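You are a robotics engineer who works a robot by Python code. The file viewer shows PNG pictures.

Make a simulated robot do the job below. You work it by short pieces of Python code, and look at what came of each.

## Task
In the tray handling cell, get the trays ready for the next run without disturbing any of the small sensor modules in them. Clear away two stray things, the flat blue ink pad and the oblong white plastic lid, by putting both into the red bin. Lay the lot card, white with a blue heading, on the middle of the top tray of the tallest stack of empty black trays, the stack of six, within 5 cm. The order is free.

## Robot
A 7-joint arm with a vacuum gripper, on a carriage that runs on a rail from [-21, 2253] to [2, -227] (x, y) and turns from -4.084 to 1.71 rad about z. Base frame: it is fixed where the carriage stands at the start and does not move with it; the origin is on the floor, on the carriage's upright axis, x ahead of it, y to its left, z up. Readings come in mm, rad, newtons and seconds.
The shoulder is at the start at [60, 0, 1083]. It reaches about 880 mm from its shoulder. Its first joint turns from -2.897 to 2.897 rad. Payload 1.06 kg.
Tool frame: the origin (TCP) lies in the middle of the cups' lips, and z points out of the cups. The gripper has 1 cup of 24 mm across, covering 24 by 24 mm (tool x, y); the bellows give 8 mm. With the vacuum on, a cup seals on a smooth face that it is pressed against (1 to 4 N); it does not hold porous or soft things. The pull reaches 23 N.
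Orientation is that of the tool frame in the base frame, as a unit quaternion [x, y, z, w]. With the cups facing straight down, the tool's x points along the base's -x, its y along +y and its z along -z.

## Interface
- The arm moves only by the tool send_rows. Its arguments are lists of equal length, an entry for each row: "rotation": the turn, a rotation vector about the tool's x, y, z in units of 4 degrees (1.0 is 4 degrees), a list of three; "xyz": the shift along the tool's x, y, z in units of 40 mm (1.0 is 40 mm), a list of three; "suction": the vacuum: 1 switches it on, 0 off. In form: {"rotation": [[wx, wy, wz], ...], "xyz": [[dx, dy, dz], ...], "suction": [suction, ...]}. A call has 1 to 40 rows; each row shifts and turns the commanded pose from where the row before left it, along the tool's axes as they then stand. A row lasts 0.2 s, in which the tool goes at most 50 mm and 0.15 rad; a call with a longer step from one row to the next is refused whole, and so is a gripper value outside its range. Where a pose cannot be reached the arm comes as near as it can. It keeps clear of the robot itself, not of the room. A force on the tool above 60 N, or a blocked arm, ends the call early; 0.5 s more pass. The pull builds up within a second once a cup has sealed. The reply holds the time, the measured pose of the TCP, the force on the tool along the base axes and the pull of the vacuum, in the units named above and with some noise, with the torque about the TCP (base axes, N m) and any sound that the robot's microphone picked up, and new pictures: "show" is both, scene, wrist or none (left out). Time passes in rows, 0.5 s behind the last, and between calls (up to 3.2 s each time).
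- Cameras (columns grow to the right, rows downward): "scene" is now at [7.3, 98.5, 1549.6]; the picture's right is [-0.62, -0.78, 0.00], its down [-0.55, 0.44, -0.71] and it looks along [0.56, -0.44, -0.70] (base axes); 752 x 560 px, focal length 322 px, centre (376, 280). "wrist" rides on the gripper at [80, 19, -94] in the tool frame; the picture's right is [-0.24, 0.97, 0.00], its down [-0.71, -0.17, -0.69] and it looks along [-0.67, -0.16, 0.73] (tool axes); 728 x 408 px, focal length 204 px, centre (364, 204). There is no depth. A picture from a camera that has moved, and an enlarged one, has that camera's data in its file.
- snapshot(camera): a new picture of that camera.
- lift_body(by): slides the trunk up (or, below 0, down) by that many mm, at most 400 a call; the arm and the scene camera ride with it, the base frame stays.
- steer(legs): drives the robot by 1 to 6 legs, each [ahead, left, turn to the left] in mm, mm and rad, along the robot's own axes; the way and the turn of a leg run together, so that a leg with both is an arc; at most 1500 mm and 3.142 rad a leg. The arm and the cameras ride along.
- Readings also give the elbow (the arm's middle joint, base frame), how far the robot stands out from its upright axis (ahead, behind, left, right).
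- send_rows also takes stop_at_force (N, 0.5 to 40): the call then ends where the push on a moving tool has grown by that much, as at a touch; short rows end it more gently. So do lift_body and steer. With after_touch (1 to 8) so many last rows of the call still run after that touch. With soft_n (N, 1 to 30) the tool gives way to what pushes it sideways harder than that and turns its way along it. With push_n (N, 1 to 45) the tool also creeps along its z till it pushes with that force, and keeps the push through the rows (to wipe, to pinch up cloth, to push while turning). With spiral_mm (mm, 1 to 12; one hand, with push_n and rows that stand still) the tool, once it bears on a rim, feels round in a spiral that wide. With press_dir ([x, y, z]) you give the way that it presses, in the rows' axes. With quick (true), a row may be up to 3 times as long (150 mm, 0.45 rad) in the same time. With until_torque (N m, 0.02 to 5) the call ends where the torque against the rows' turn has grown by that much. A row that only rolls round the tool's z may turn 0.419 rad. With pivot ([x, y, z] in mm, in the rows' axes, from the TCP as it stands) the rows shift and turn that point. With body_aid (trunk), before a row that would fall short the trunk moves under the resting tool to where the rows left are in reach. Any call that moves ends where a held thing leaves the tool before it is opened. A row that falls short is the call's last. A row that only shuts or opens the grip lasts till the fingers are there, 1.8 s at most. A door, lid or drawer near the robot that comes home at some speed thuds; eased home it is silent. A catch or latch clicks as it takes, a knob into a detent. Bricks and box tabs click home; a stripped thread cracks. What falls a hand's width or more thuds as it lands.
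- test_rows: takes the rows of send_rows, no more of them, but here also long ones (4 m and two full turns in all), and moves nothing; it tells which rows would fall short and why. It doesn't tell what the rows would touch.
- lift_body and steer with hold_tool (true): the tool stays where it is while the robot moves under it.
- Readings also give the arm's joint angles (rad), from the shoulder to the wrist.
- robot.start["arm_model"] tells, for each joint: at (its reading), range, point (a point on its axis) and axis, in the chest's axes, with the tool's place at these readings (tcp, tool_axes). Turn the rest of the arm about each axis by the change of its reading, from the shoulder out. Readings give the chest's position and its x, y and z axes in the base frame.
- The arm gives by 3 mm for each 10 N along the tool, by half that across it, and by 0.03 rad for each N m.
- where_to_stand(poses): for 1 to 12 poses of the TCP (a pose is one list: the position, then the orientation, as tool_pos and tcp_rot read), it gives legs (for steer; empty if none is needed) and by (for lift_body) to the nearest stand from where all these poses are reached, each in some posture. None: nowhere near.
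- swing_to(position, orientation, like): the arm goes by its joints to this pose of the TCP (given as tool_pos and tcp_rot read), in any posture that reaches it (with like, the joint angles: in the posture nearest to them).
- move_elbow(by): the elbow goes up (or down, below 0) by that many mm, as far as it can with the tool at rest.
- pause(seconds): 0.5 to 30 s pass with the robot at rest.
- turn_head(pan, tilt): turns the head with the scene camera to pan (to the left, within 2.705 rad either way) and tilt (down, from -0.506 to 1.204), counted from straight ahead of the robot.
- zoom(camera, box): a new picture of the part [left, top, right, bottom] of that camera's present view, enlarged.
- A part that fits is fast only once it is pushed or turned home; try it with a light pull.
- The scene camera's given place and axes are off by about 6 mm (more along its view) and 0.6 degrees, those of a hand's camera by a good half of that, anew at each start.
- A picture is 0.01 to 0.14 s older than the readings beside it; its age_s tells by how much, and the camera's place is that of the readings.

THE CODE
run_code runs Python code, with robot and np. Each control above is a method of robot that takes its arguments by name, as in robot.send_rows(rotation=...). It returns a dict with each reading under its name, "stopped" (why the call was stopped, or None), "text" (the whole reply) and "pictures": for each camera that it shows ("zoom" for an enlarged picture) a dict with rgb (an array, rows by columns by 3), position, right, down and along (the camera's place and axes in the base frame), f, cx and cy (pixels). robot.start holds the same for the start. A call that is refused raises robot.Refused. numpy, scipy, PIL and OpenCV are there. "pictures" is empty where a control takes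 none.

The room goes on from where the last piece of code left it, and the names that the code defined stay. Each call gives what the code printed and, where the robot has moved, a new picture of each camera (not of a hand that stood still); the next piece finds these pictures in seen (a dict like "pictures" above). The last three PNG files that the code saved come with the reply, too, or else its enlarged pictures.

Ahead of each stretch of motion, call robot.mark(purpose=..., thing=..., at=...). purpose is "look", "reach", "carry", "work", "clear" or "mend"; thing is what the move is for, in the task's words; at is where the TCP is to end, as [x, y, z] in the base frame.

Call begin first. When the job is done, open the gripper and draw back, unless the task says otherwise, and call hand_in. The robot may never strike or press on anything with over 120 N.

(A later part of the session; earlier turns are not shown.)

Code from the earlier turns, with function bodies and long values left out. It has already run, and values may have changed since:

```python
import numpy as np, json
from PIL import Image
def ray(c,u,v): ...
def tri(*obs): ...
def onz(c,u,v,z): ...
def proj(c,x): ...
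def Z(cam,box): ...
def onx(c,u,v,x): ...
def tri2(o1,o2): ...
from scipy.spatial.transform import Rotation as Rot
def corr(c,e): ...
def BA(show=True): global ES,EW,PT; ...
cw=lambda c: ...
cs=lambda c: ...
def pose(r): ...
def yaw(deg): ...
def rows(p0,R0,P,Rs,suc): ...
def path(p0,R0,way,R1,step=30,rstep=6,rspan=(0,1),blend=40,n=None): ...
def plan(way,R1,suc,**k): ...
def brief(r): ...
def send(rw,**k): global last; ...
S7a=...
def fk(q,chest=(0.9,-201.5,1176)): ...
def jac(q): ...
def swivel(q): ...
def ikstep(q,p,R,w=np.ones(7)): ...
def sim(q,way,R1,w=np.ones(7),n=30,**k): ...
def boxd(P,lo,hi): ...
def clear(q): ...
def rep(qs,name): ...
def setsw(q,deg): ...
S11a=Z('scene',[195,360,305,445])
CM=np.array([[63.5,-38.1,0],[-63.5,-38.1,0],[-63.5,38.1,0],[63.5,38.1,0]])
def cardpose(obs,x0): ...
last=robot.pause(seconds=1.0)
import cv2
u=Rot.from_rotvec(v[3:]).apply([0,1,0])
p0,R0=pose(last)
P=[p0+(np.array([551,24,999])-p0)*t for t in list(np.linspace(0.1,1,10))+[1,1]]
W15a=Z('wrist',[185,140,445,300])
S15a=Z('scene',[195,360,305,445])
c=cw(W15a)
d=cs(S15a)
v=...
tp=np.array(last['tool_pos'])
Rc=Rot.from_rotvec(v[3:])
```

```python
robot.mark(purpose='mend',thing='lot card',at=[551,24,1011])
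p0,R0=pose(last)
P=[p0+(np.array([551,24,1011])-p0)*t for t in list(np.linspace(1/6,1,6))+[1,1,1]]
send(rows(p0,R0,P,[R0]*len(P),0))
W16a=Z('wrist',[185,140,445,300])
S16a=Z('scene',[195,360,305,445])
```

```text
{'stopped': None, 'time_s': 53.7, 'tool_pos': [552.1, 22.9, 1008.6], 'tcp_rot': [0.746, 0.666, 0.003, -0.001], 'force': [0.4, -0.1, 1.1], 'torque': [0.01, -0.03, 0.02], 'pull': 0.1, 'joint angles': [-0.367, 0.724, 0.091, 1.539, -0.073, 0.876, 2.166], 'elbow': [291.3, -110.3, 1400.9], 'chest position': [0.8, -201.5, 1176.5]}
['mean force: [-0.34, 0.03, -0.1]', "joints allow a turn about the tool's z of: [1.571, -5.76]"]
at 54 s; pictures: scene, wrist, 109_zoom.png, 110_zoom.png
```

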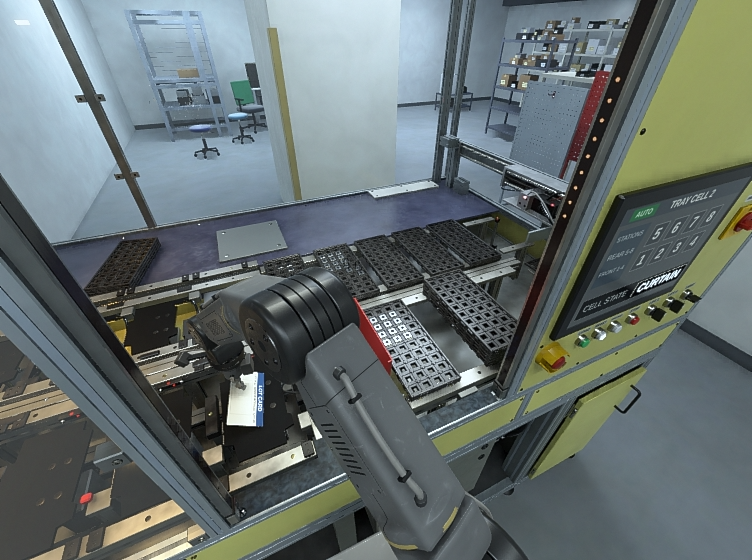

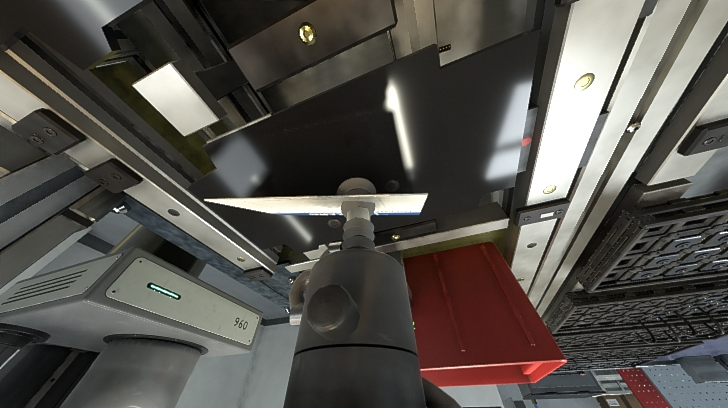

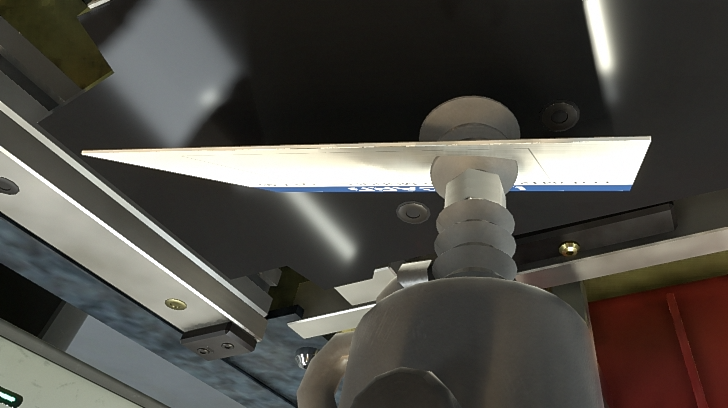

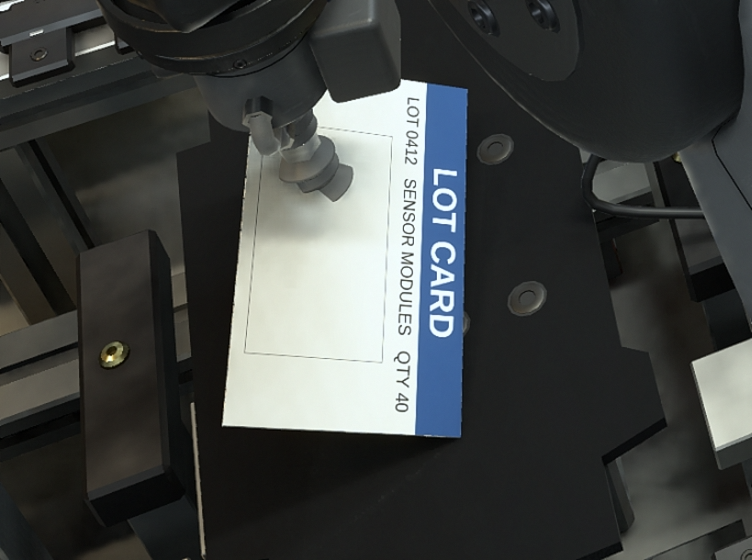

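```python
c=cw(W16a);d=cs(S16a)
v=cardpose([(c,0,631,191),(c,1,283,192),(c,2,82,153),(c,3,651,139),(d,1,460,437),(d,2,222,425),(d,0,467,89)],[525,10,1000,.6,0,-.1])
tp=np.array(last['tool_pos']);Rc=Rot.from_rotvec(v[3:]);print('TCP in card frame',Rc.inv().apply(tp-v[:3]),'normal',Rc.apply([0,0,1]))
last=robot.pause(seconds=2.0);brief(last)
W17a=Z('wrist',[185,140,445,300])
S17a=Z('scene',[195,360,305,445])
```

```text
centre [ 522.3   17.  1002.4] rot [ 35.2 -11.8  -7.3] res 2.7
[[ 581.8  -25.3  989.9]
 [ 458.4   -2.4  970.4]
 [ 462.8   59.3 1014.9]
 [ 586.2   36.4 1034.4]]
TCP in card frame [28.88333035 10.12632128 -5.17659573] normal [-0.22907594 -0.5583292   0.79736611]
{'stopped': None, 'time_s': 55.7, 'tool_pos': [552.1, 22.9, 1008.5], 'tcp_rot': [0.746, 0.666, 0.003, -0.001], 'force': [-1.6, 0.4, -0.4], 'torque': [-0.01, -0.03, -0.01], 'pull': 0.1, 'joint angles': [-0.367, 0.724, 0.091, 1.539, -0.073, 0.876, 2.166], 'elbow': [291.3, -110.3, 1400.9], 'chest position': [0.8, -201.5, 1176.5]}
['mean force: [-0.2, 0.17, 0.06]']
at 56 s; pictures: scene, wrist, 113_zoom.png, 114_zoom.png
```

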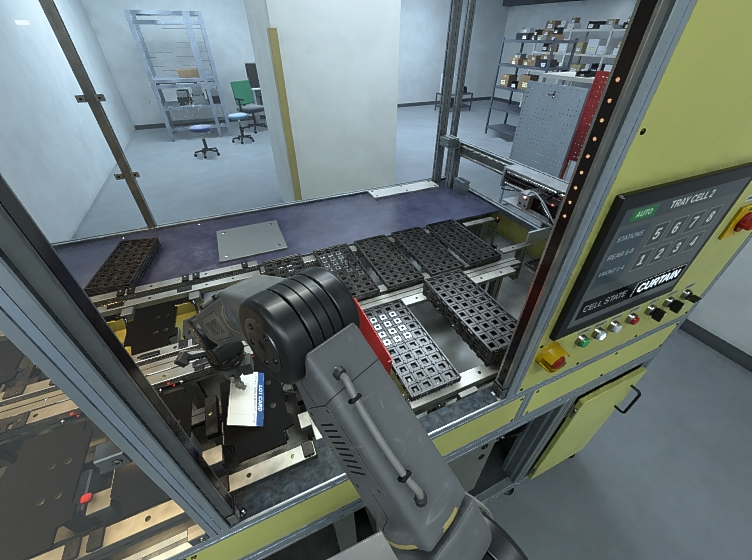

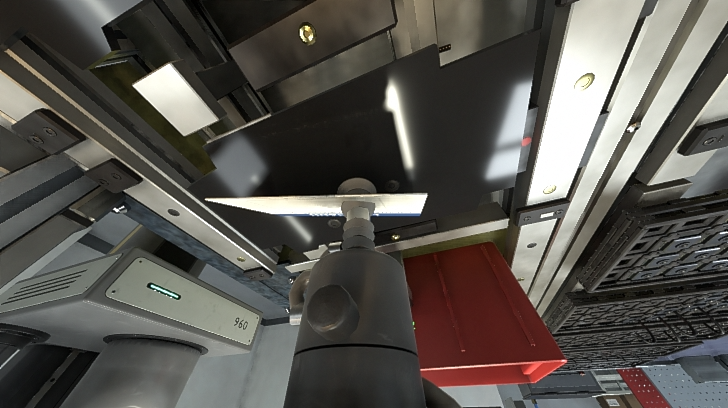

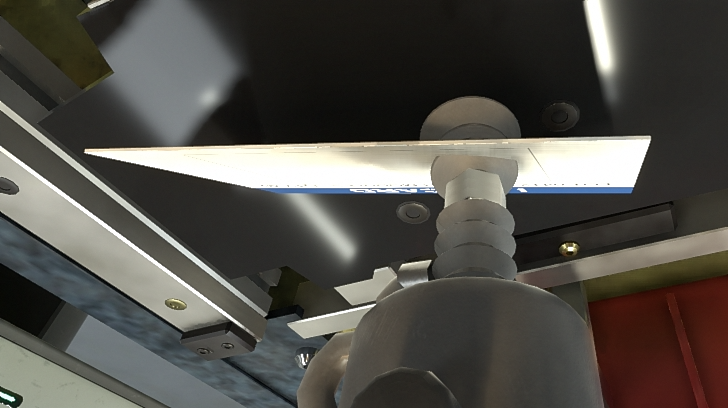

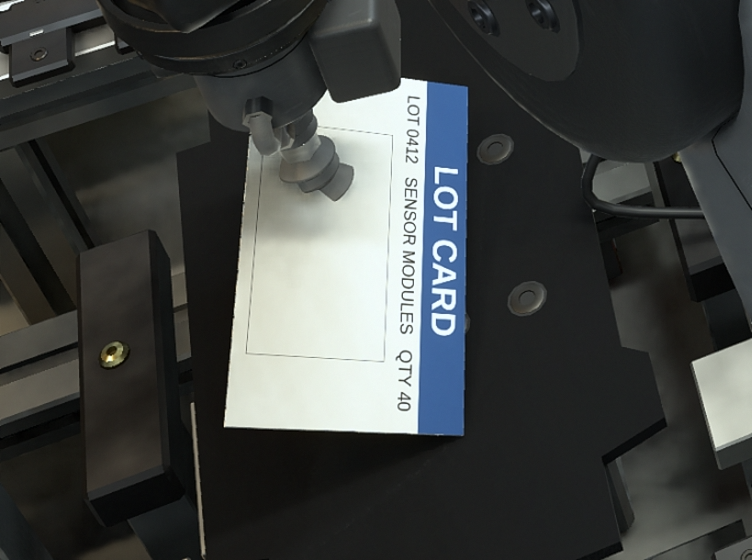

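```python
p0,R0=pose(last)
piv=np.array([458.4,-3,970.5]);ax=np.array([0.983,-0.183,0])
A=np.radians(list(np.linspace(3,33,11))+[33]*4)
P=[piv+Rot.from_rotvec(ax*a).apply(p0-piv) for a in A];Rs=[Rot.from_rotvec(ax*a)*R0 for a in A]
q=np.array(last['joint angles']);qs=[]
for a_,b_ in zip(P,Rs): q=ikstep(q,a_,b_);qs.append(q)
rep(qs,'lean');print(P[-1],fk(q)[2][5])
robot.mark(purpose='mend',thing='lot card',at=P[-1].round().tolist())
send(rows(p0,R0,P,Rs,0))
W18a=Z('wrist',[185,140,445,300])
S18a=Z('scene',[195,360,305,445])
```

```text
lean clear R,L [226.  86.] end [0.25 0.68 0.56 1.82 0.4  0.54 1.52] [-19. -82.] [ 291. -240. 1414.]
[ 547.05463209   -4.20162104 1025.5764225 ] [ 526.82136982 -111.1752455  1190.95894641]
{'stopped': None, 'time_s': 58.9, 'tool_pos': [546.3, -3.7, 1027.2], 'tcp_rot': [0.716, 0.638, 0.226, -0.171], 'force': [0.3, -0.4, 0.4], 'torque': [0.01, 0.0, -0.01], 'pull': 0.2, 'joint angles': [0.236, 0.67, 0.546, 1.827, 0.408, 0.536, 1.525], 'elbow': [287.3, -236.9, 1419.7], 'chest position': [0.8, -201.5, 1176.5]}
['mean force: [0.08, 0.07, 0.19]', "joints allow a turn about the tool's z of: [1.92, -5.76]"]
at 59 s; pictures: scene, wrist, 117_zoom.png, 118_zoom.png
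```

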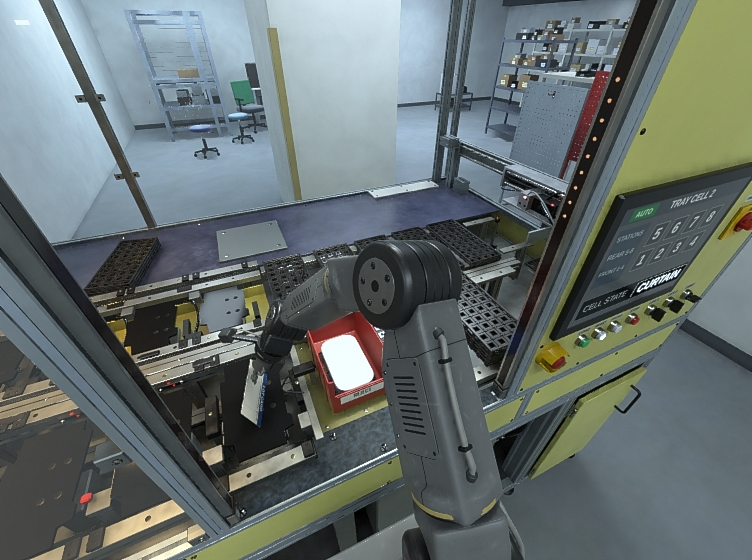

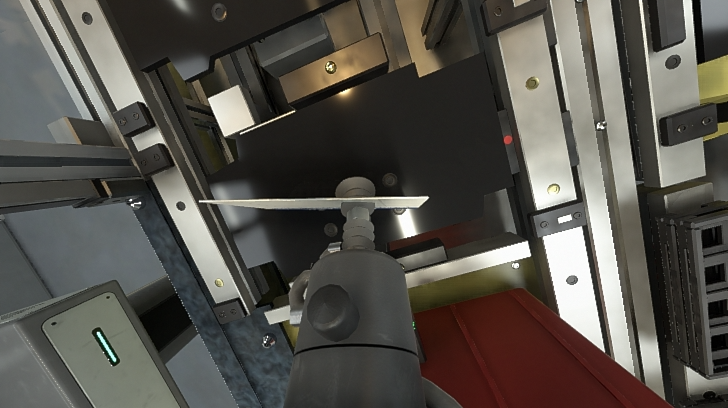

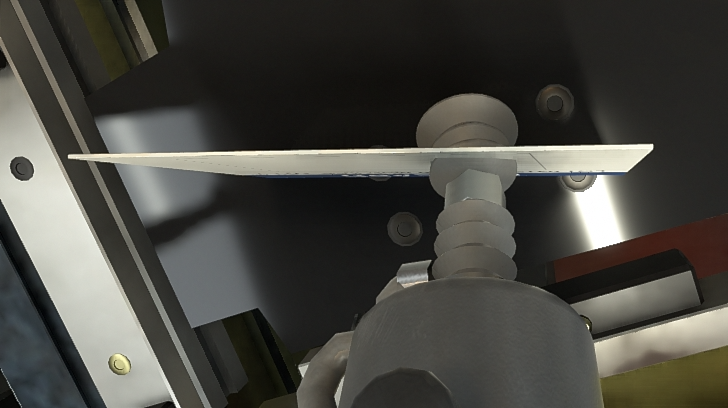

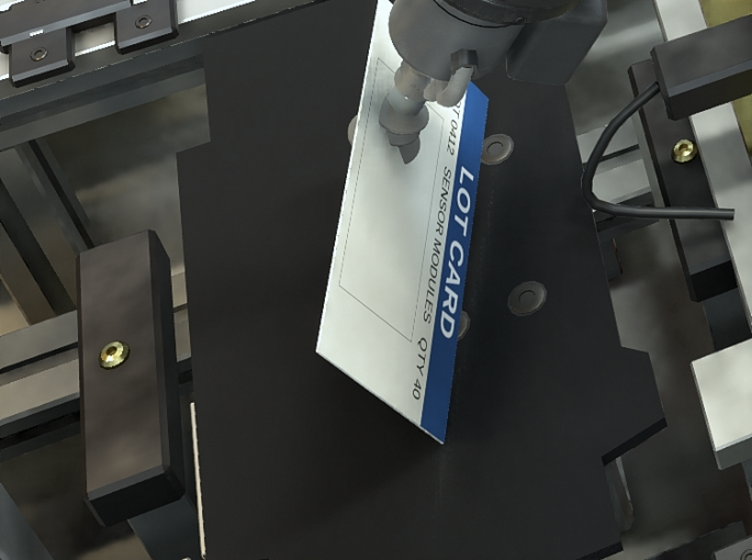

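```python
c=cw(W18a);d=cs(S18a)
v=cardpose([(c,0,626,173),(c,1,262,178),(c,2,69,158),(c,3,653,148),(d,1,445,443),(d,2,317,351),(d,0,488,99)],[525,0,1010,1.1,0,-.1])
tp=np.array(last['tool_pos']);Rc=Rot.from_rotvec(v[3:]);print('TCP in card frame',Rc.inv().apply(tp-v[:3]),'normal',Rc.apply([0,0,1]))
print('rel tilt',np.degrees(np.arccos(Rc.apply([0,0,1])@pose(last)[1].apply([0,0,-1]))))
W19a=Z('wrist',[185,140,445,300])
S19a=Z('scene',[195,350,305,435])
```

```text
centre [ 519.8   -3.2 1016. ] rot [ 73.1 -14.5 -10.5] res 5.4
[[ 580.8  -31.4  984.8]
 [ 459.2    3.6  974. ]
 [ 458.9   25.1 1047.1]
 [ 580.5   -9.9 1057.9]]
TCP in card frame [26.44511388 10.49307671 -4.10161686] normal [-0.28797448 -0.91913295  0.26882211]
rel tilt 41.74455003939309
at 59 s; pictures: 120_zoom.png, 121_zoom.png
```

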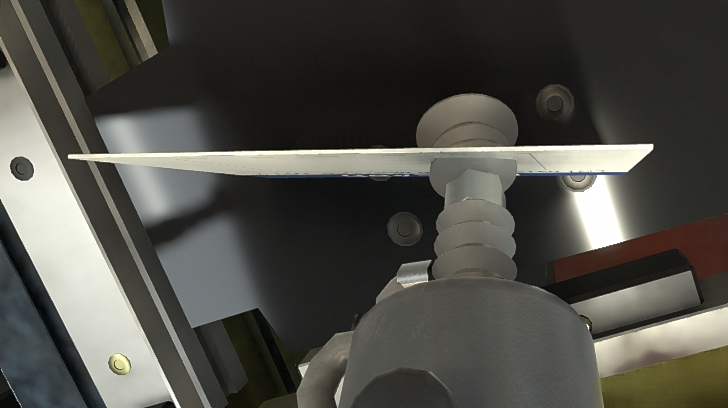

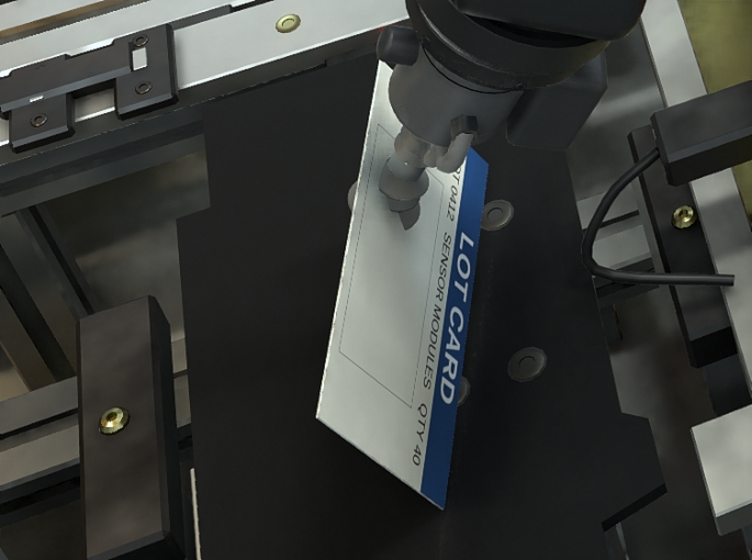

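```python
last=robot.pause(seconds=6.0);brief(last)
W20a=Z('wrist',[185,140,445,300])
S20a=Z('scene',[195,350,305,435])
```

```text
{'stopped': None, 'time_s': 64.9, 'tool_pos': [546.3, -3.7, 1027.1], 'tcp_rot': [0.716, 0.638, 0.226, -0.171], 'force': [-0.1, 0.4, -0.2], 'torque': [0.04, 0.02, -0.01], 'pull': 0.0, 'joint angles': [0.236, 0.67, 0.546, 1.827, 0.408, 0.536, 1.525], 'elbow': [287.3, -236.9, 1419.7], 'chest position': [0.8, -201.5, 1176.5]}
['mean force: [0.04, 0.06, 0.37]']
at 65 s; pictures: scene, wrist, 123_zoom.png, 124_zoom.png
```

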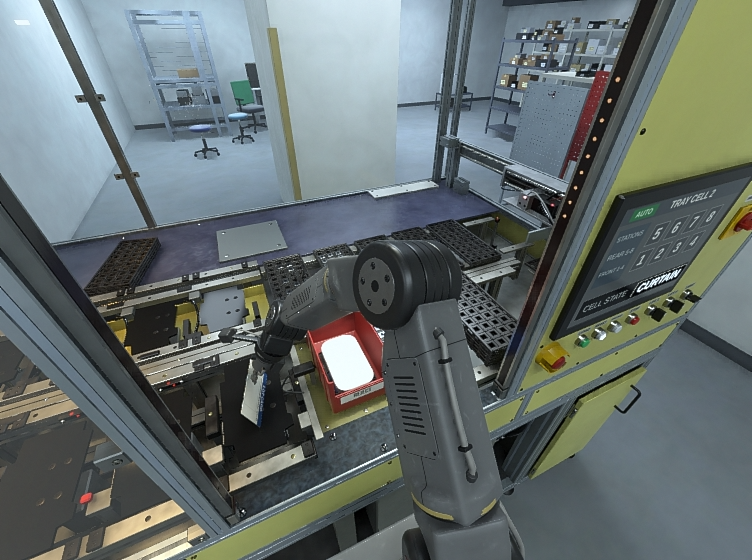

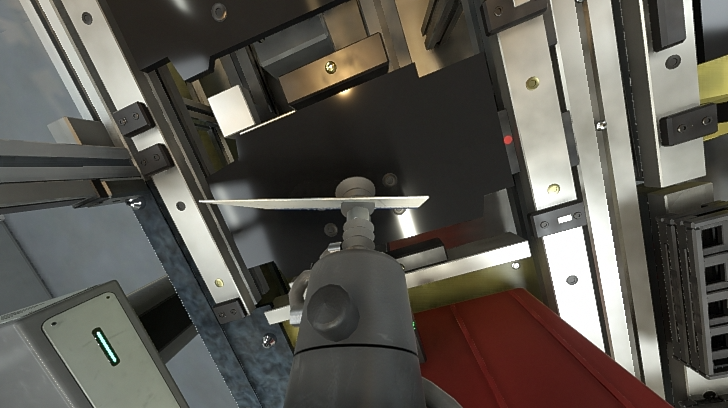

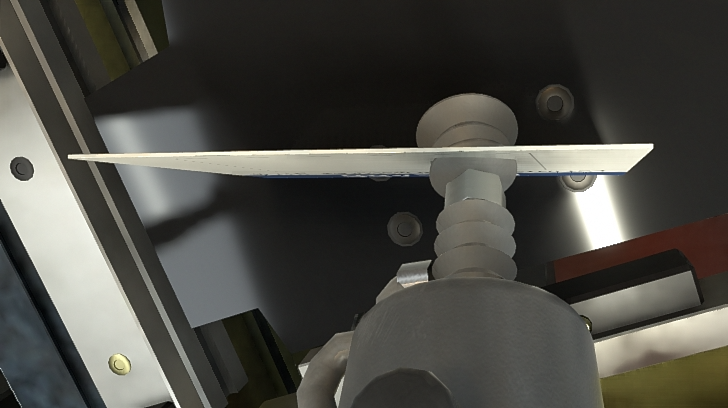

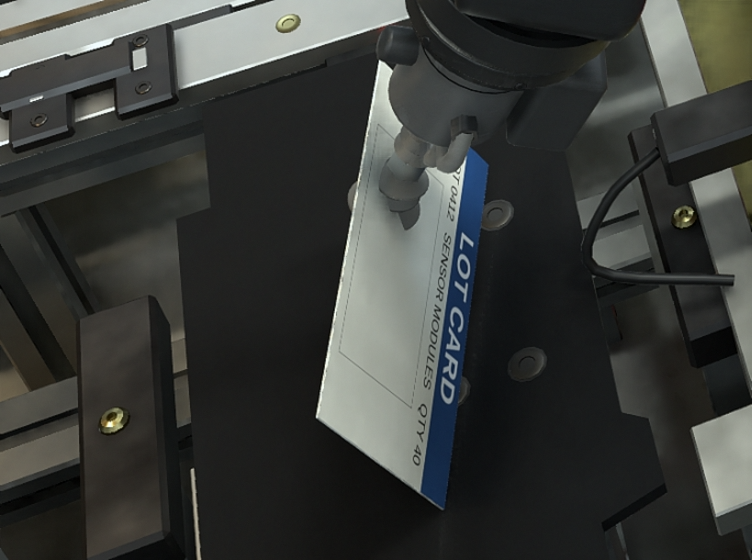

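```python
p0,R0=pose(last)
u=np.array([0.08,0.26,0.96])
robot.mark(purpose='mend',thing='lot card',at=(p0+u*10).round().tolist())
P=[p0+u*d for d in (5,10,10,10,10)]
send(rows(p0,R0,P,[R0]*len(P),0))
W21a=Z('wrist',[185,140,445,300])
S21a=Z('scene',[195,350,305,435])
W21b=Z('wrist',[320,170,400,250])
```

```text
{'stopped': None, 'time_s': 66.0, 'tool_pos': [547.6, -0.6, 1037.6], 'tcp_rot': [0.716, 0.638, 0.226, -0.17], 'force': [0.4, -0.1, 0.3], 'torque': [0.02, 0.0, -0.02], 'pull': 0.0, 'joint angles': [0.225, 0.649, 0.543, 1.819, 0.408, 0.557, 1.543], 'elbow': [286.0, -233.8, 1421.8], 'chest position': [0.8, -201.5, 1176.5]}
['mean force: [0.15, 0.04, 0.1]', "joints allow a turn about the tool's z of: [1.745, -5.76]"]
at 66 s; pictures: scene, wrist, 127_zoom.png, 128_zoom.png, 129_zoom.png
```

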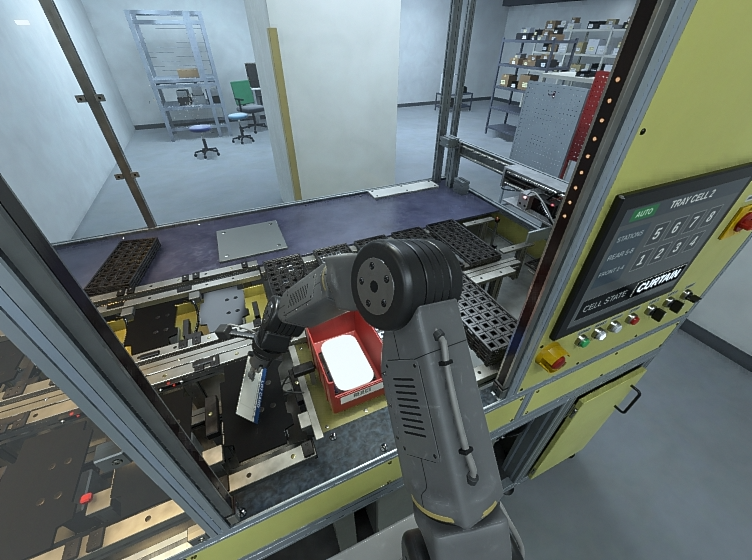

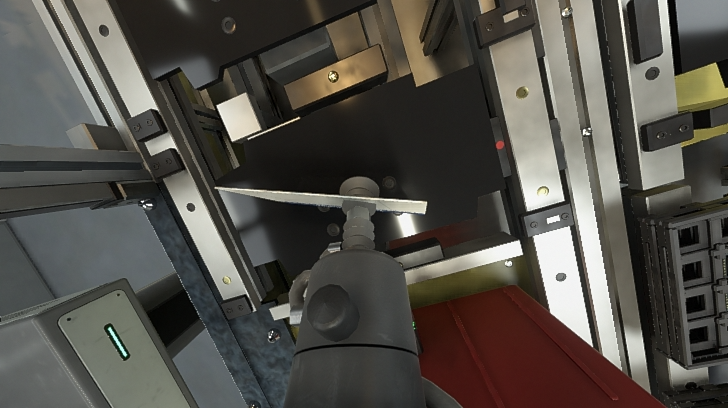

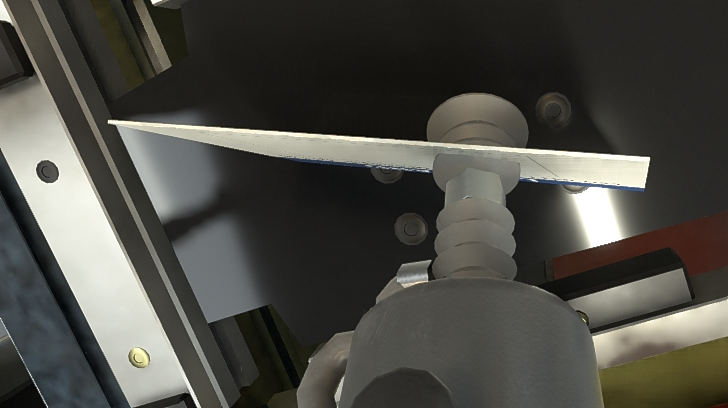

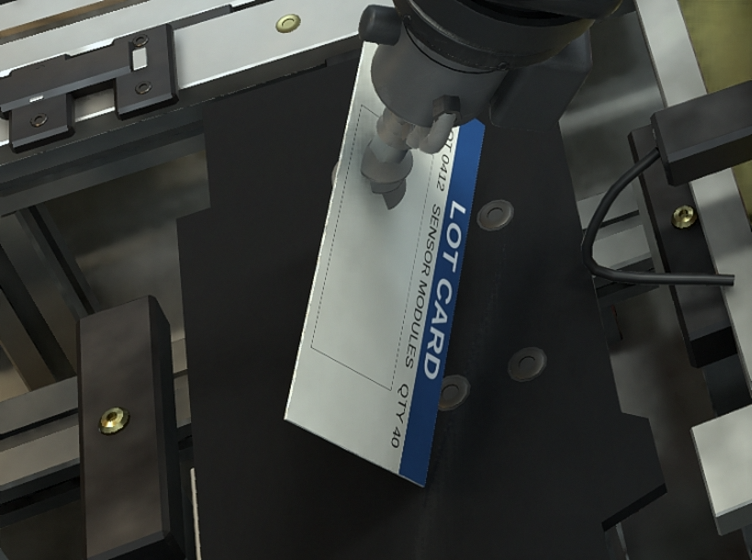

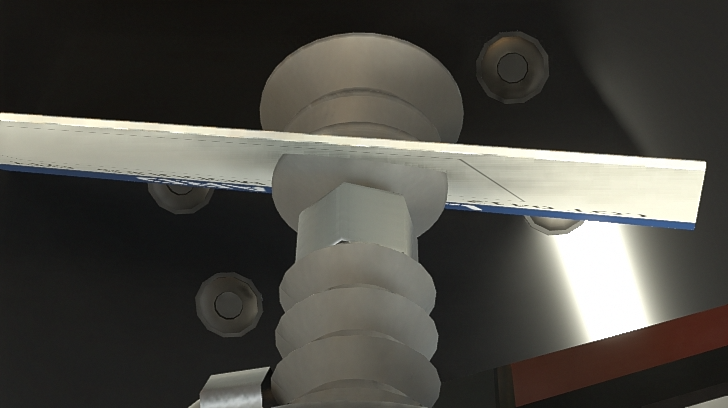

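```python
c=cw(W21a);d=cs(S21a)
v=cardpose([(c,0,644,191),(c,1,296,163),(c,2,108,124),(c,3,650,160),(d,1,425,487),(d,2,285,420),(d,0,484,124)],[525,0,1020,1.1,0,-.1])
tp,Rt=pose(last);Rc=Rot.from_rotvec(v[3:]);print('TCP in card frame',Rc.inv().apply(tp-v[:3]),'normal',Rc.apply([0,0,1]))
print('rel tilt',np.degrees(np.arccos(Rc.apply([0,0,1])@Rt.apply([0,0,-1]))),'normal in tool',Rt.inv().apply(Rc.apply([0,0,1])),'tool up in card',Rc.inv().apply(Rt.apply([0,0,-1])))
W21=seen['wrist']
W21c=Z('wrist',[190,20,560,330])
S21c=Z('scene',[195,335,335,475])
```

```text
centre [ 522.7    0.2 1023.5] rot [ 69.5 -22.3  -9.5] res 3.2
[[ 584.4  -33.9 1000.8]
 [ 467.2    7.9  975.1]
 [ 461.1   34.4 1046.3]
 [ 578.2   -7.4 1071.9]]
TCP in card frame [26.07182901 10.86235626 -4.52696854] normal [-0.37764588 -0.87811435  0.29376654]
rel tilt 41.04258203408402 normal in tool [-0.60769507 -0.24870904 -0.75422179] tool up in card [0.24651012 0.60859038 0.75422179]
at 66 s; pictures: 131_zoom.png, 132_zoom.png
```

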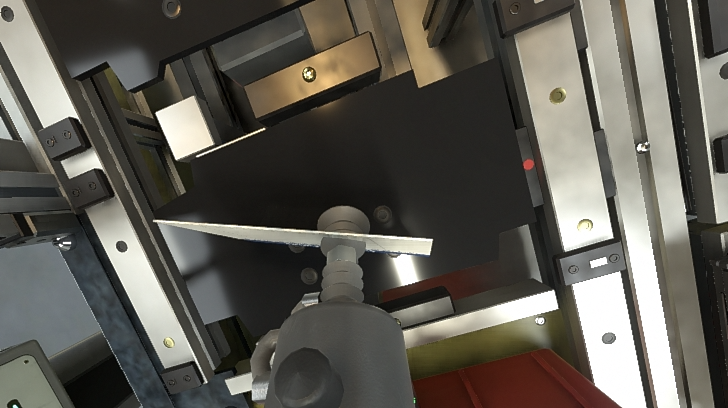

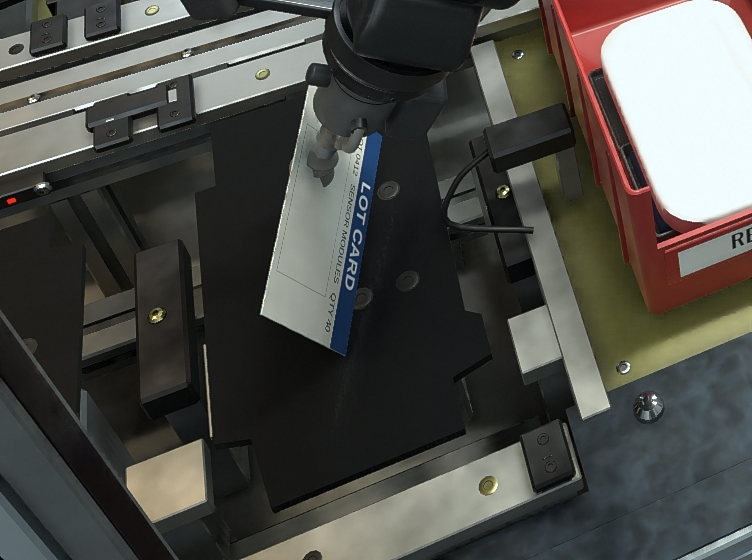

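```python
c=cw(W21c);d=cs(S21c)
print('plate W',[onz(c,*p,970)[:2].tolist() for p in [(194,157),(411,70),(419,88),(499,59),(529,224),(499,233),(497,283),(178,197),(217,322)]])
print('plate S',[onz(d,*p,970)[:2].tolist() for p in [(215,443),(196,170),(214,165),(211,124),(428,135),(466,310),(492,358),(454,378),(464,430),(272,506),(249,440)]])
print('bar screw',tri((c,308,74),(d,157,315)),'block L',tri((c,155,114),(d,139,523)),tri((c,215,144),(d,203,438)))
print('rail',tri((c,585,225),(d,263,74)))
def simrows(P,Rs,name,q=None):
    q=np.array(last['joint angles']) if q is None else q;qs=[]
    for a_,b_ in zip(P,Rs): q=ikstep(q,np.array(a_,float),b_);qs.append(q)
    rep(qs,name);return q
p0,R0=pose(last)
CT=R0.inv().apply(Rc.apply(CM)+v[:3]-p0)
P,Rs=path(p0,R0,[[555,32,1040]],yaw(0),step=20,rstep=7)
q1=simrows(P,Rs,'upright')
for p,R in list(zip(P,Rs))[::3]+[(P[-1],Rs[-1])]: print((p+R.apply(CT)).round().tolist())
sd=yaw(0).apply([0.925,0.379,0]);axp=np.cross([0,0,1],sd);print(sd,axp)
q2=simrows([[555,32,z] for z in np.linspace(1040,982,8)],[yaw(0)]*8,'down',q1)
Rs2=[Rot.from_rotvec(axp*np.radians(a))*yaw(0) for a in np.linspace(3,36,12)]
q3=simrows([[555,32,z] for z in np.linspace(982,976,12)],Rs2,'lean',q2)
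print('cam',np.array([555,32,976])+Rs2[-1].apply([80,19,-94]),'wrist',fk(q3)[2][5])
```

```text
plate W [[447.9, 80.1], [611.1, 80.7], [613.0, 68.6], [664.2, 67.6], [659.8, -41.0], [639.3, -41.0], [629.7, -76.7], [423.5, 57.8], [411.1, -45.0]]
plate S [[447.9, 73.0], [630.3, 73.5], [629.7, 63.1], [663.6, 62.9], [599.0, -63.1], [469.6, -61.0], [435.7, -68.3], [432.8, -47.1], [402.7, -46.5], [403.5, 48.9], [442.4, 56.8]]
bar screw (array([545.3, 103.9, 959.8]), [2.7, 2.7]) block L (array([427.7, 116.3, 962.1]), [4.2, 4.2]) (array([461.2,  84.2, 958.4]), [2.7, 2.7])
rail (array([ 589.8,    2.3, 1097.7]), [17.0, 17.0])
upright clear R,L [234. 103.] end [-0.09  0.76  0.52  1.49 -0.41  1.01  0.71] [-20. -69.] [ 309. -161. 1395.]
[[585.0, -33.0, 1001.0], [467.0, 7.0, 975.0], [461.0, 34.0, 1046.0], [578.0, -7.0, 1072.0]]
[[593.0, -23.0, 1005.0], [472.0, -9.0, 972.0], [456.0, 20.0, 1040.0], [578.0, 5.0, 1074.0]]
[[604.0, -3.0, 1012.0], [488.0, -33.0, 969.0], [458.0, -4.0, 1033.0], [574.0, 25.0, 1076.0]]
[[609.0, 19.0, 1017.0], [513.0, -50.0, 972.0], [470.0, -28.0, 1030.0], [566.0, 42.0, 1076.0]]
[[609.0, 43.0, 1021.0], [545.0, -58.0, 978.0], [491.0, -46.0, 1031.0], [555.0, 55.0, 1074.0]]
[[603.0, 64.0, 1023.0], [576.0, -55.0, 987.0], [517.0, -56.0, 1035.0], [544.0, 63.0, 1071.0]]
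[[600.0, 71.0, 1023.0], [588.0, -52.0, 992.0], [528.0, -58.0, 1038.0], [540.0, 65.0, 1069.0]]
[[600.0, 71.0, 1023.0], [588.0, -52.0, 992.0], [528.0, -58.0, 1038.0], [540.0, 65.0, 1069.0]]
[-0.925  0.379  0.   ] [-0.379 -0.925  0.   ]
down clear R,L [299. 103.] end [-0.11  0.85  0.48  1.5  -0.46  0.9   0.74] [-20. -71.] [ 328. -154. 1370.]
lean clear R,L [306.  -6.] end [-0.68  0.72 -0.08  1.81 -1.12  0.53  1.61] [ 3. 12.] [ 254.  -48. 1400.]
cam [ 438.23479541   66.06379734 1004.32922004] wrist [ 447.39974234   76.21142696 1136.22454499]
at 66 s; pictures: none, as the robot has not moved
```

```python
for yw,X,Y in ((15,560,25),(22,550,25),(30,545,25),(45,535,20)):
    print('yaw',yw)
    P,Rs=path(p0,R0,[[548,12,1050],[X,Y,1042]],yaw(yw),step=20,rstep=7,rspan=(0.05,1))
    q1=simrows(P,Rs,' upright')
    allc=np.array([p+R.apply(CT) for p,R in zip(P,Rs)]);print('  min z',allc[...,2].min().round(),'min y',allc[...,1].min().round(),allc[-1].round().tolist())
    sd=yaw(yw).apply([0.925,0.379,0]);axp=np.cross([0,0,1],sd)
    q2=simrows([[X,Y,z] for z in np.linspace(1040,982,8)],[yaw(yw)]*8,' down',q1)
    Rs2=[Rot.from_rotvec(axp*np.radians(a))*yaw(yw) for a in np.linspace(3,36,12)]
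    q3=simrows([[X,Y,z] for z in np.linspace(982,976,12)],Rs2,' lean',q2)
    print('  cam',(np.array([X,Y,976])+Rs2[-1].apply([80,19,-94])).round(),'wrist',fk(q3)[2][5].round())
```

```text
yaw 15
 upright clear R,L [233. 114.] end [-0.03  0.78  0.58  1.48 -0.47  1.03  0.47] [-23. -78.] [ 314. -172. 1391.]
  min z 975.0 min y -69.0 [[593.0, 74.0, 1025.0], [614.0, -47.0, 994.0], [557.0, -69.0, 1040.0], [537.0, 53.0, 1071.0]]
 down clear R,L [290. 114.] end [-0.06  0.87  0.54  1.5  -0.52  0.92  0.5 ] [-23. -80.] [ 333. -166. 1365.]
 lean clear R,L [296.  12.] end [-0.71  0.69 -0.18  1.9  -1.33  0.3   1.59] [ 6. 29.] [ 246.  -51. 1409.]
  cam [ 438.   28. 1004.] wrist [ 445.   40. 1136.]
yaw 22
 upright clear R,L [233. 112.] end [-0.01  0.76  0.62  1.52 -0.49  1.02  0.37] [-24. -83.] [ 311. -178. 1395.]
  min z 973.0 min y -70.0 [[577.0, 78.0, 1025.0], [612.0, -40.0, 994.0], [559.0, -68.0, 1040.0], [523.0, 50.0, 1071.0]]
 down clear R,L [286. 112.] end [-0.04  0.86  0.57  1.54 -0.54  0.91  0.41] [-24. -85.] [ 331. -171. 1369.]
 lean clear R,L [292.  11.] end [-0.82  0.68 -0.33  1.97 -1.55  0.15  1.75] [12. 53.] [ 229.  -37. 1413.]
  cam [ 429.   13. 1004.] wrist [ 434.   26. 1136.]
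yaw 30
 upright clear R,L [233. 112.] end [ 0.01  0.76  0.65  1.54 -0.52  1.02  0.26] [-25. -89.] [ 311. -183. 1396.]
  min z 973.0 min y -72.0 [[564.0, 81.0, 1025.0], [616.0, -31.0, 994.0], [567.0, -66.0, 1040.0], [515.0, 46.0, 1071.0]]
 down clear R,L [282. 112.] end [-0.02  0.86  0.6   1.56 -0.57  0.91  0.3 ] [-25. -91.] [ 331. -175. 1370.]
 lean clear R,L [287. -21.] end [-1.27  0.89 -0.9   2.01 -1.24 -0.31  1.57] [ 38. 163.] [ 170.   49. 1367.]
  cam [ 427.   -4. 1004.] wrist [ 430.    9. 1136.]
yaw 45
 upright clear R,L [233. 114.] end [ 0.07  0.76  0.72  1.6  -0.57  1.01  0.04] [-27. -99.] [ 309. -195. 1398.]
  min z 971.0 min y -76.0 [[539.0, 79.0, 1025.0], [618.0, -15.0, 994.0], [580.0, -62.0, 1040.0], [501.0, 32.0, 1071.0]]
 down clear R,L [271. 115.] end [ 0.03  0.85  0.66  1.61 -0.63  0.9   0.08] [ -28. -102.] [ 330. -188. 1372.]
 lean clear R,L [275.  30.] end [-0.94  0.68 -0.57  2.08 -0.91 -0.29  0.78] [20. 93.] [ 214.  -24. 1413.]
  cam [ 428.  -38. 1004.] wrist [ 428.  -25. 1136.]
at 66 s; pictures: none, as the robot has not moved
```

```python
for yw,X,Y in ((-120,545,15),(-128,545,18),(-135,545,20)):
    print('yaw',yw)
    P,Rs=path(p0,R0,[[X,Y,1035]],yaw(yw),step=20,rstep=7)
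    q1=simrows(P,Rs,' upright')
    allc=np.array([p+R.apply(CT) for p,R in zip(P,Rs)]);print('  min z',allc[...,2].min().round(),'min y',allc[...,1].min().round(),allc[-1].round().tolist())
    sd=yaw(yw).apply([0.925,0.379,0]);axp=np.cross([0,0,1],sd)
    q2=simrows([[X,Y,z] for z in np.linspace(1035,982,8)],[yaw(yw)]*8,' down',q1)
    Rs2=[Rot.from_rotvec(axp*np.radians(a))*yaw(yw) for a in np.linspace(3,36,12)]
    q3=simrows([[X,Y,z] for z in np.linspace(982,976,12)],Rs2,' lean',q2)
    print('  cam',(np.array([X,Y,976])+Rs2[-1].apply([80,19,-94])).round(),'wrist',fk(q3)[2][5].round())
```

```text
yaw -120
 upright clear R,L [240.  71.] end [-0.42  0.66 -0.01  1.57  0.    0.92  2.51] [0. 1.] [ 272. -106. 1415.]
  min z 976.0 min y -43.0 [[556.0, -43.0, 1018.0], [456.0, 28.0, 987.0], [481.0, 83.0, 1033.0], [581.0, 12.0, 1064.0]]
 down clear R,L [334.  70.] end [-0.42  0.75 -0.    1.58  0.    0.81  2.51] [0. 1.] [ 292.  -98. 1393.]
 lean clear R,L [335.  46.] end [-0.49  1.18 -0.06  0.89 -0.07  1.69  2.56] [3. 6.] [ 345.  -53. 1268.]
  cam [ 633.   99. 1004.] wrist [ 637.   86. 1136.]
yaw -128
 upright clear R,L [239.  67.] end [-0.45  0.66 -0.04  1.56  0.03  0.92  2.64] [1. 5.] [ 271. -101. 1415.]
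  min z 976.0 min y -42.0 [[548.0, -41.0, 1018.0], [459.0, 43.0, 987.0], [491.0, 94.0, 1033.0], [580.0, 10.0, 1064.0]]
 down clear R,L [336.  66.] end [-0.45  0.75 -0.04  1.58  0.04  0.81  2.64] [1. 5.] [ 290.  -92. 1392.]
 lean clear R,L [336.  53.] end [-0.47  1.2  -0.06  0.85 -0.    1.72  2.66] [3. 6.] [ 349.  -59. 1263.]
  cam [ 644.   89. 1004.] wrist [ 646.   76. 1136.]
yaw -135
 upright clear R,L [238.  63.] end [-0.48  0.67 -0.07  1.56  0.06  0.92  2.75] [3. 9.] [ 269.  -96. 1414.]
  min z 976.0 min y -42.0 [[541.0, -39.0, 1018.0], [462.0, 55.0, 987.0], [500.0, 102.0, 1033.0], [579.0, 8.0, 1064.0]]
 down clear R,L [338.  61.] end [-0.48  0.76 -0.07  1.57  0.06  0.82  2.74] [ 3. 10.] [ 288.  -87. 1392.]
 lean clear R,L [336.  59.] end [-0.45  1.2  -0.05  0.84  0.06  1.73  2.76] [3. 5.] [ 353.  -64. 1261.]
  cam [ 652.   78. 1004.] wrist [ 652.   65. 1136.]
at 66 s; pictures: none, as the robot has not moved
```

```python
robot.mark(purpose='mend',thing='lot card',at=[536,15,982])
p0,R0=pose(last)
P,Rs=path(p0,R0,[[536,15,1034]],yaw(-128),step=20,rstep=7)
P=list(P)+[[536,15,z] for z in (1028,1020,1012,1004,997,991,986,982,982,982)];Rs=Rs+[yaw(-128)]*10
send(rows(p0,R0,P,Rs,0))
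W22a=Z('wrist',[185,140,445,300])
S22a=Z('scene',[195,360,305,445])
W22b=Z('wrist',[320,170,400,250])
```

```text
{'stopped': None, 'time_s': 69.9, 'tool_pos': [534.1, 16.6, 981.6], 'tcp_rot': [0.9, 0.435, -0.002, -0.005], 'force': [0.8, 0.3, 2.6], 'torque': [0.04, 0.29, -0.1], 'pull': 0.1, 'joint angles': [-0.442, 0.733, -0.014, 1.621, 0.026, 0.792, 2.649], 'elbow': [287.7, -96.2, 1401.4], 'chest position': [0.8, -201.5, 1176.5]}
['mean force: [0.84, 1.33, 2.73]', "joints allow a turn about the tool's z of: [1.047, -6.283]"]
at 70 s; pictures: scene, wrist, 134_zoom.png, 135_zoom.png, 136_zoom.png
```

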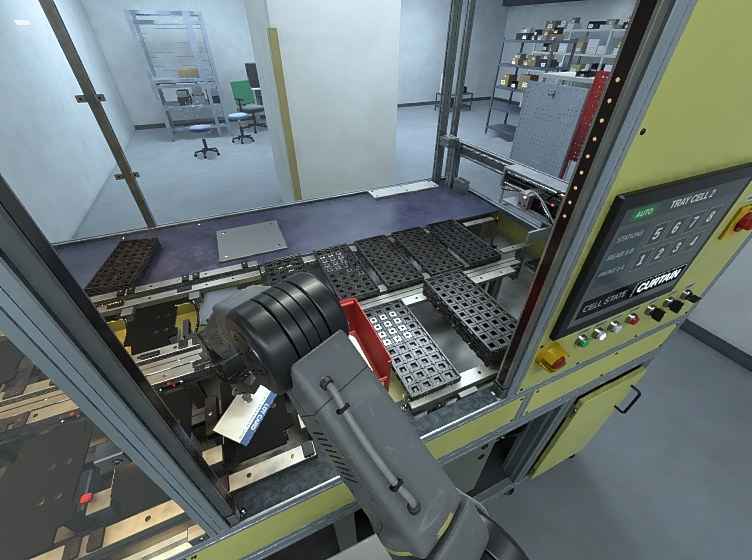

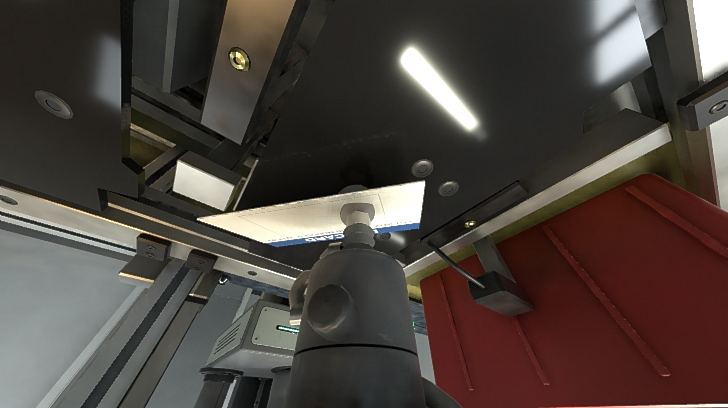

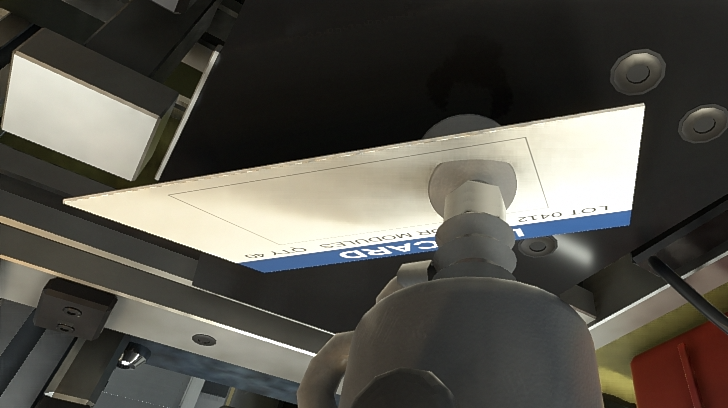

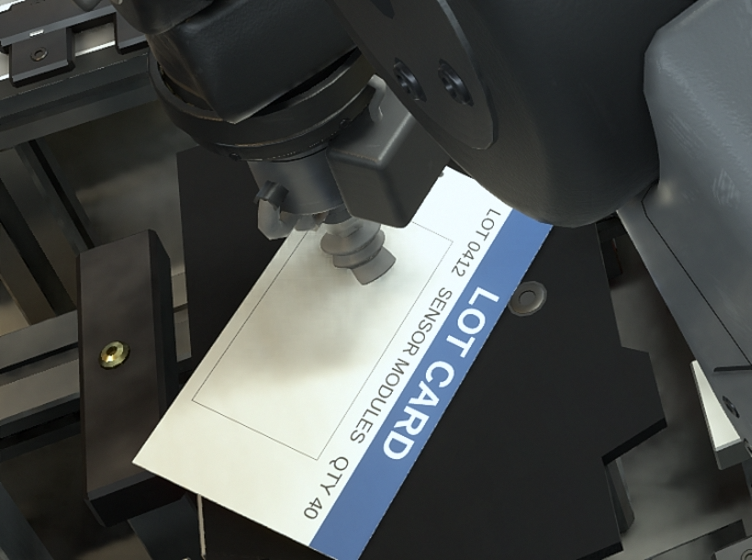

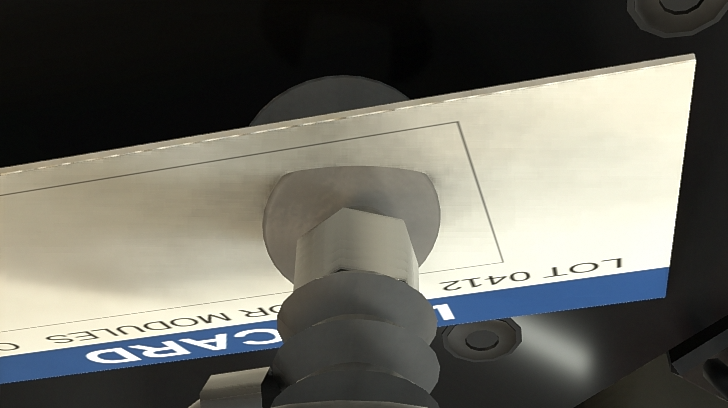

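```python
az=np.radians(36);axp=np.array([-np.sin(az),np.cos(az),0])
def lean(deg,dz,n):
    p0,R0=pose(last)
    T_=list(np.linspace(1/n,1,n))+[1,1]
    return send(rows(p0,R0,[p0+[0,0,dz*t] for t in T_],[Rot.from_rotvec(axp*np.radians(deg*t))*R0 for t in T_],0))
robot.mark(purpose='mend',thing='lot card',at=[535,16,978])
lean(16,-4,8)
W23a=Z('wrist',[185,120,445,280])
S23a=Z('scene',[195,365,305,455])
W23b=Z('wrist',[320,170,400,250])
```

```text
{'stopped': None, 'time_s': 72.0, 'tool_pos': [534.7, 14.8, 979.7], 'tcp_rot': [0.891, 0.432, -0.135, 0.021], 'force': [0.9, 0.4, -0.7], 'torque': [-0.01, 0.0, 0.01], 'pull': 0.1, 'joint angles': [-0.48, 0.883, -0.049, 1.37, -0.007, 1.159, 2.684], 'elbow': [310.1, -77.5, 1358.5], 'chest position': [0.8, -201.5, 1176.5]}
['mean force: [0.26, 0.26, 0.04]', "joints allow a turn about the tool's z of: [0.873, -6.283]"]
at 72 s; pictures: scene, wrist, 139_zoom.png, 140_zoom.png, 141_zoom.png
```

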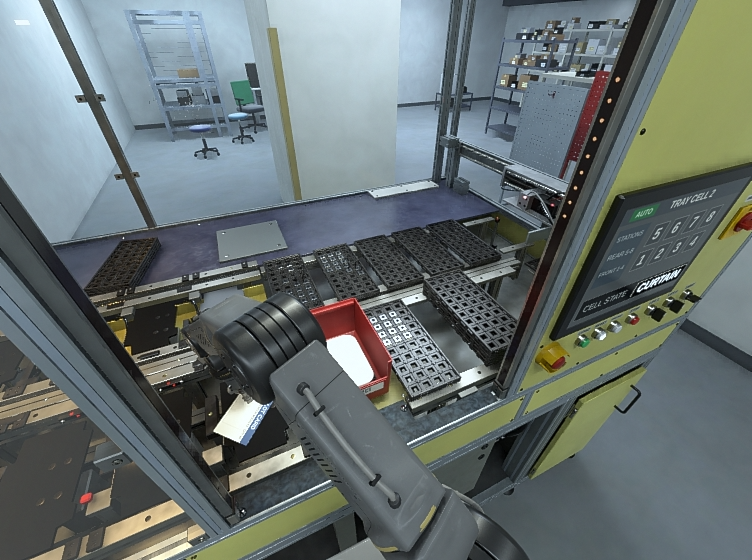

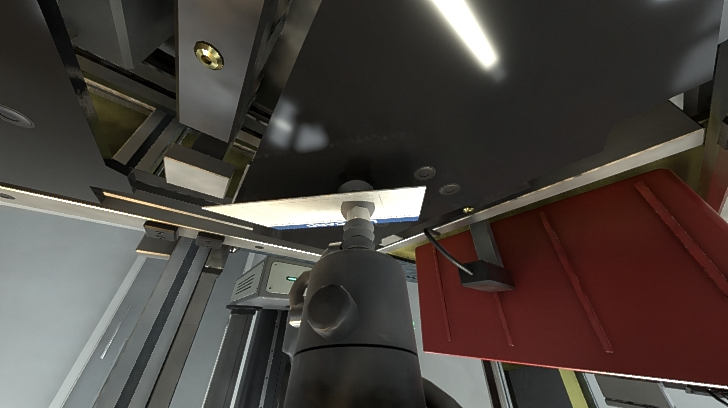

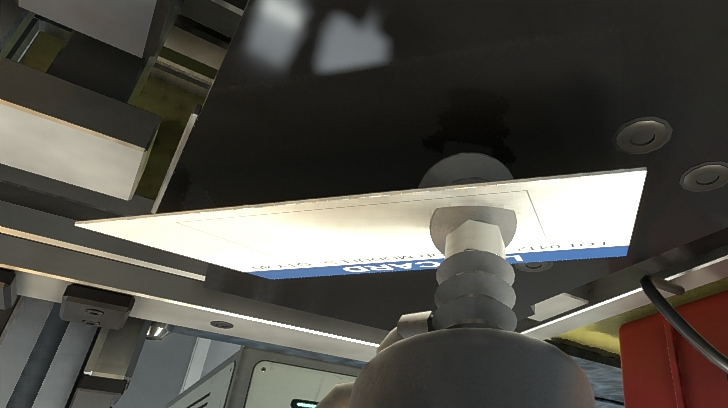

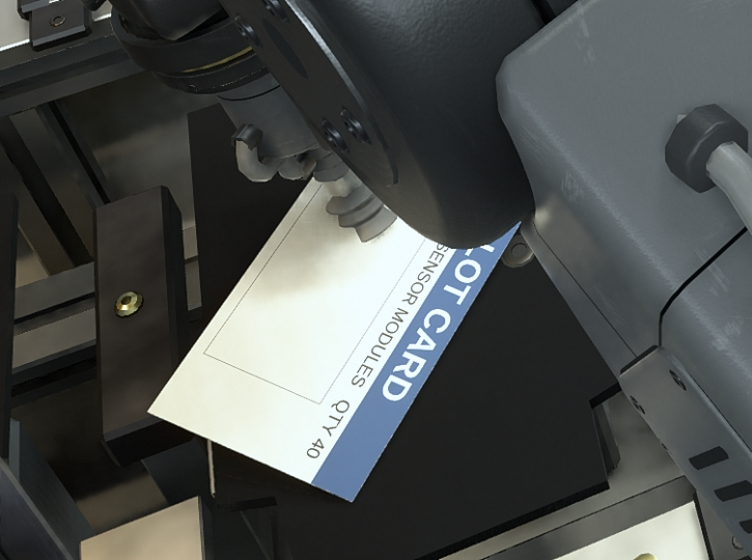

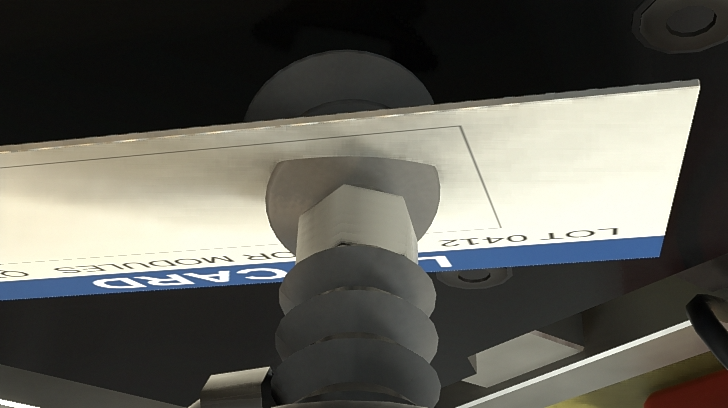

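```python
def tocam(c,p,R):
    Ri=R.inv();d=dict(c);d.update(position=Ri.apply(c['position']-np.array(p)),right=Ri.apply(c['right']),down=Ri.apply(c['down']),along=Ri.apply(c['along']));return d
V=[(S7a,[619.1,-395.3,1032.5],[-0.707,0.707,0.002,0.003]),(S11a,[553.4,41.7,979.9],[0.747,0.665,-0.005,0.004]),(S19a,[546.3,-3.7,1027.2],[0.716,0.638,0.226,-0.171]),(S22a,[534.1,16.6,981.6],[0.9,0.435,-0.002,-0.005])]
TV=[tocam(cs(c),p,Rot.from_quat(q)) for c,p,q in V]
print(tri((TV[1],362,154),(TV[2],572,149),(TV[3],409,225)))
ims=[]
import itertools
B=np.array(list(itertools.product((-20,-44),(-14,14),(-58,-98))))
for (c,_,_),t in zip(V,TV):
    im=np.ascontiguousarray((255*(c['rgb']/255.)**0.7).astype(np.uint8));U=[tuple(int(x) for x in proj(t,b)) for b in B]
    for i in range(8):
        for j in (1,2,4):
            if i&j==0: cv2.line(im,U[i],U[i|j],(255,0,0),1)
    cv2.circle(im,tuple(int(x) for x in proj(t,[0,0,0])),3,(0,255,0),-1)
    ims.append(im[:320,200:680])
Image.fromarray(np.vstack([np.hstack(ims[:2]),np.hstack(ims[2:])])).save('box.png')
```

```text
(array([-42.8, -16.2, -54.9]), [1.3, 0.6, 1.3])
at 72 s; pictures: box.png
```

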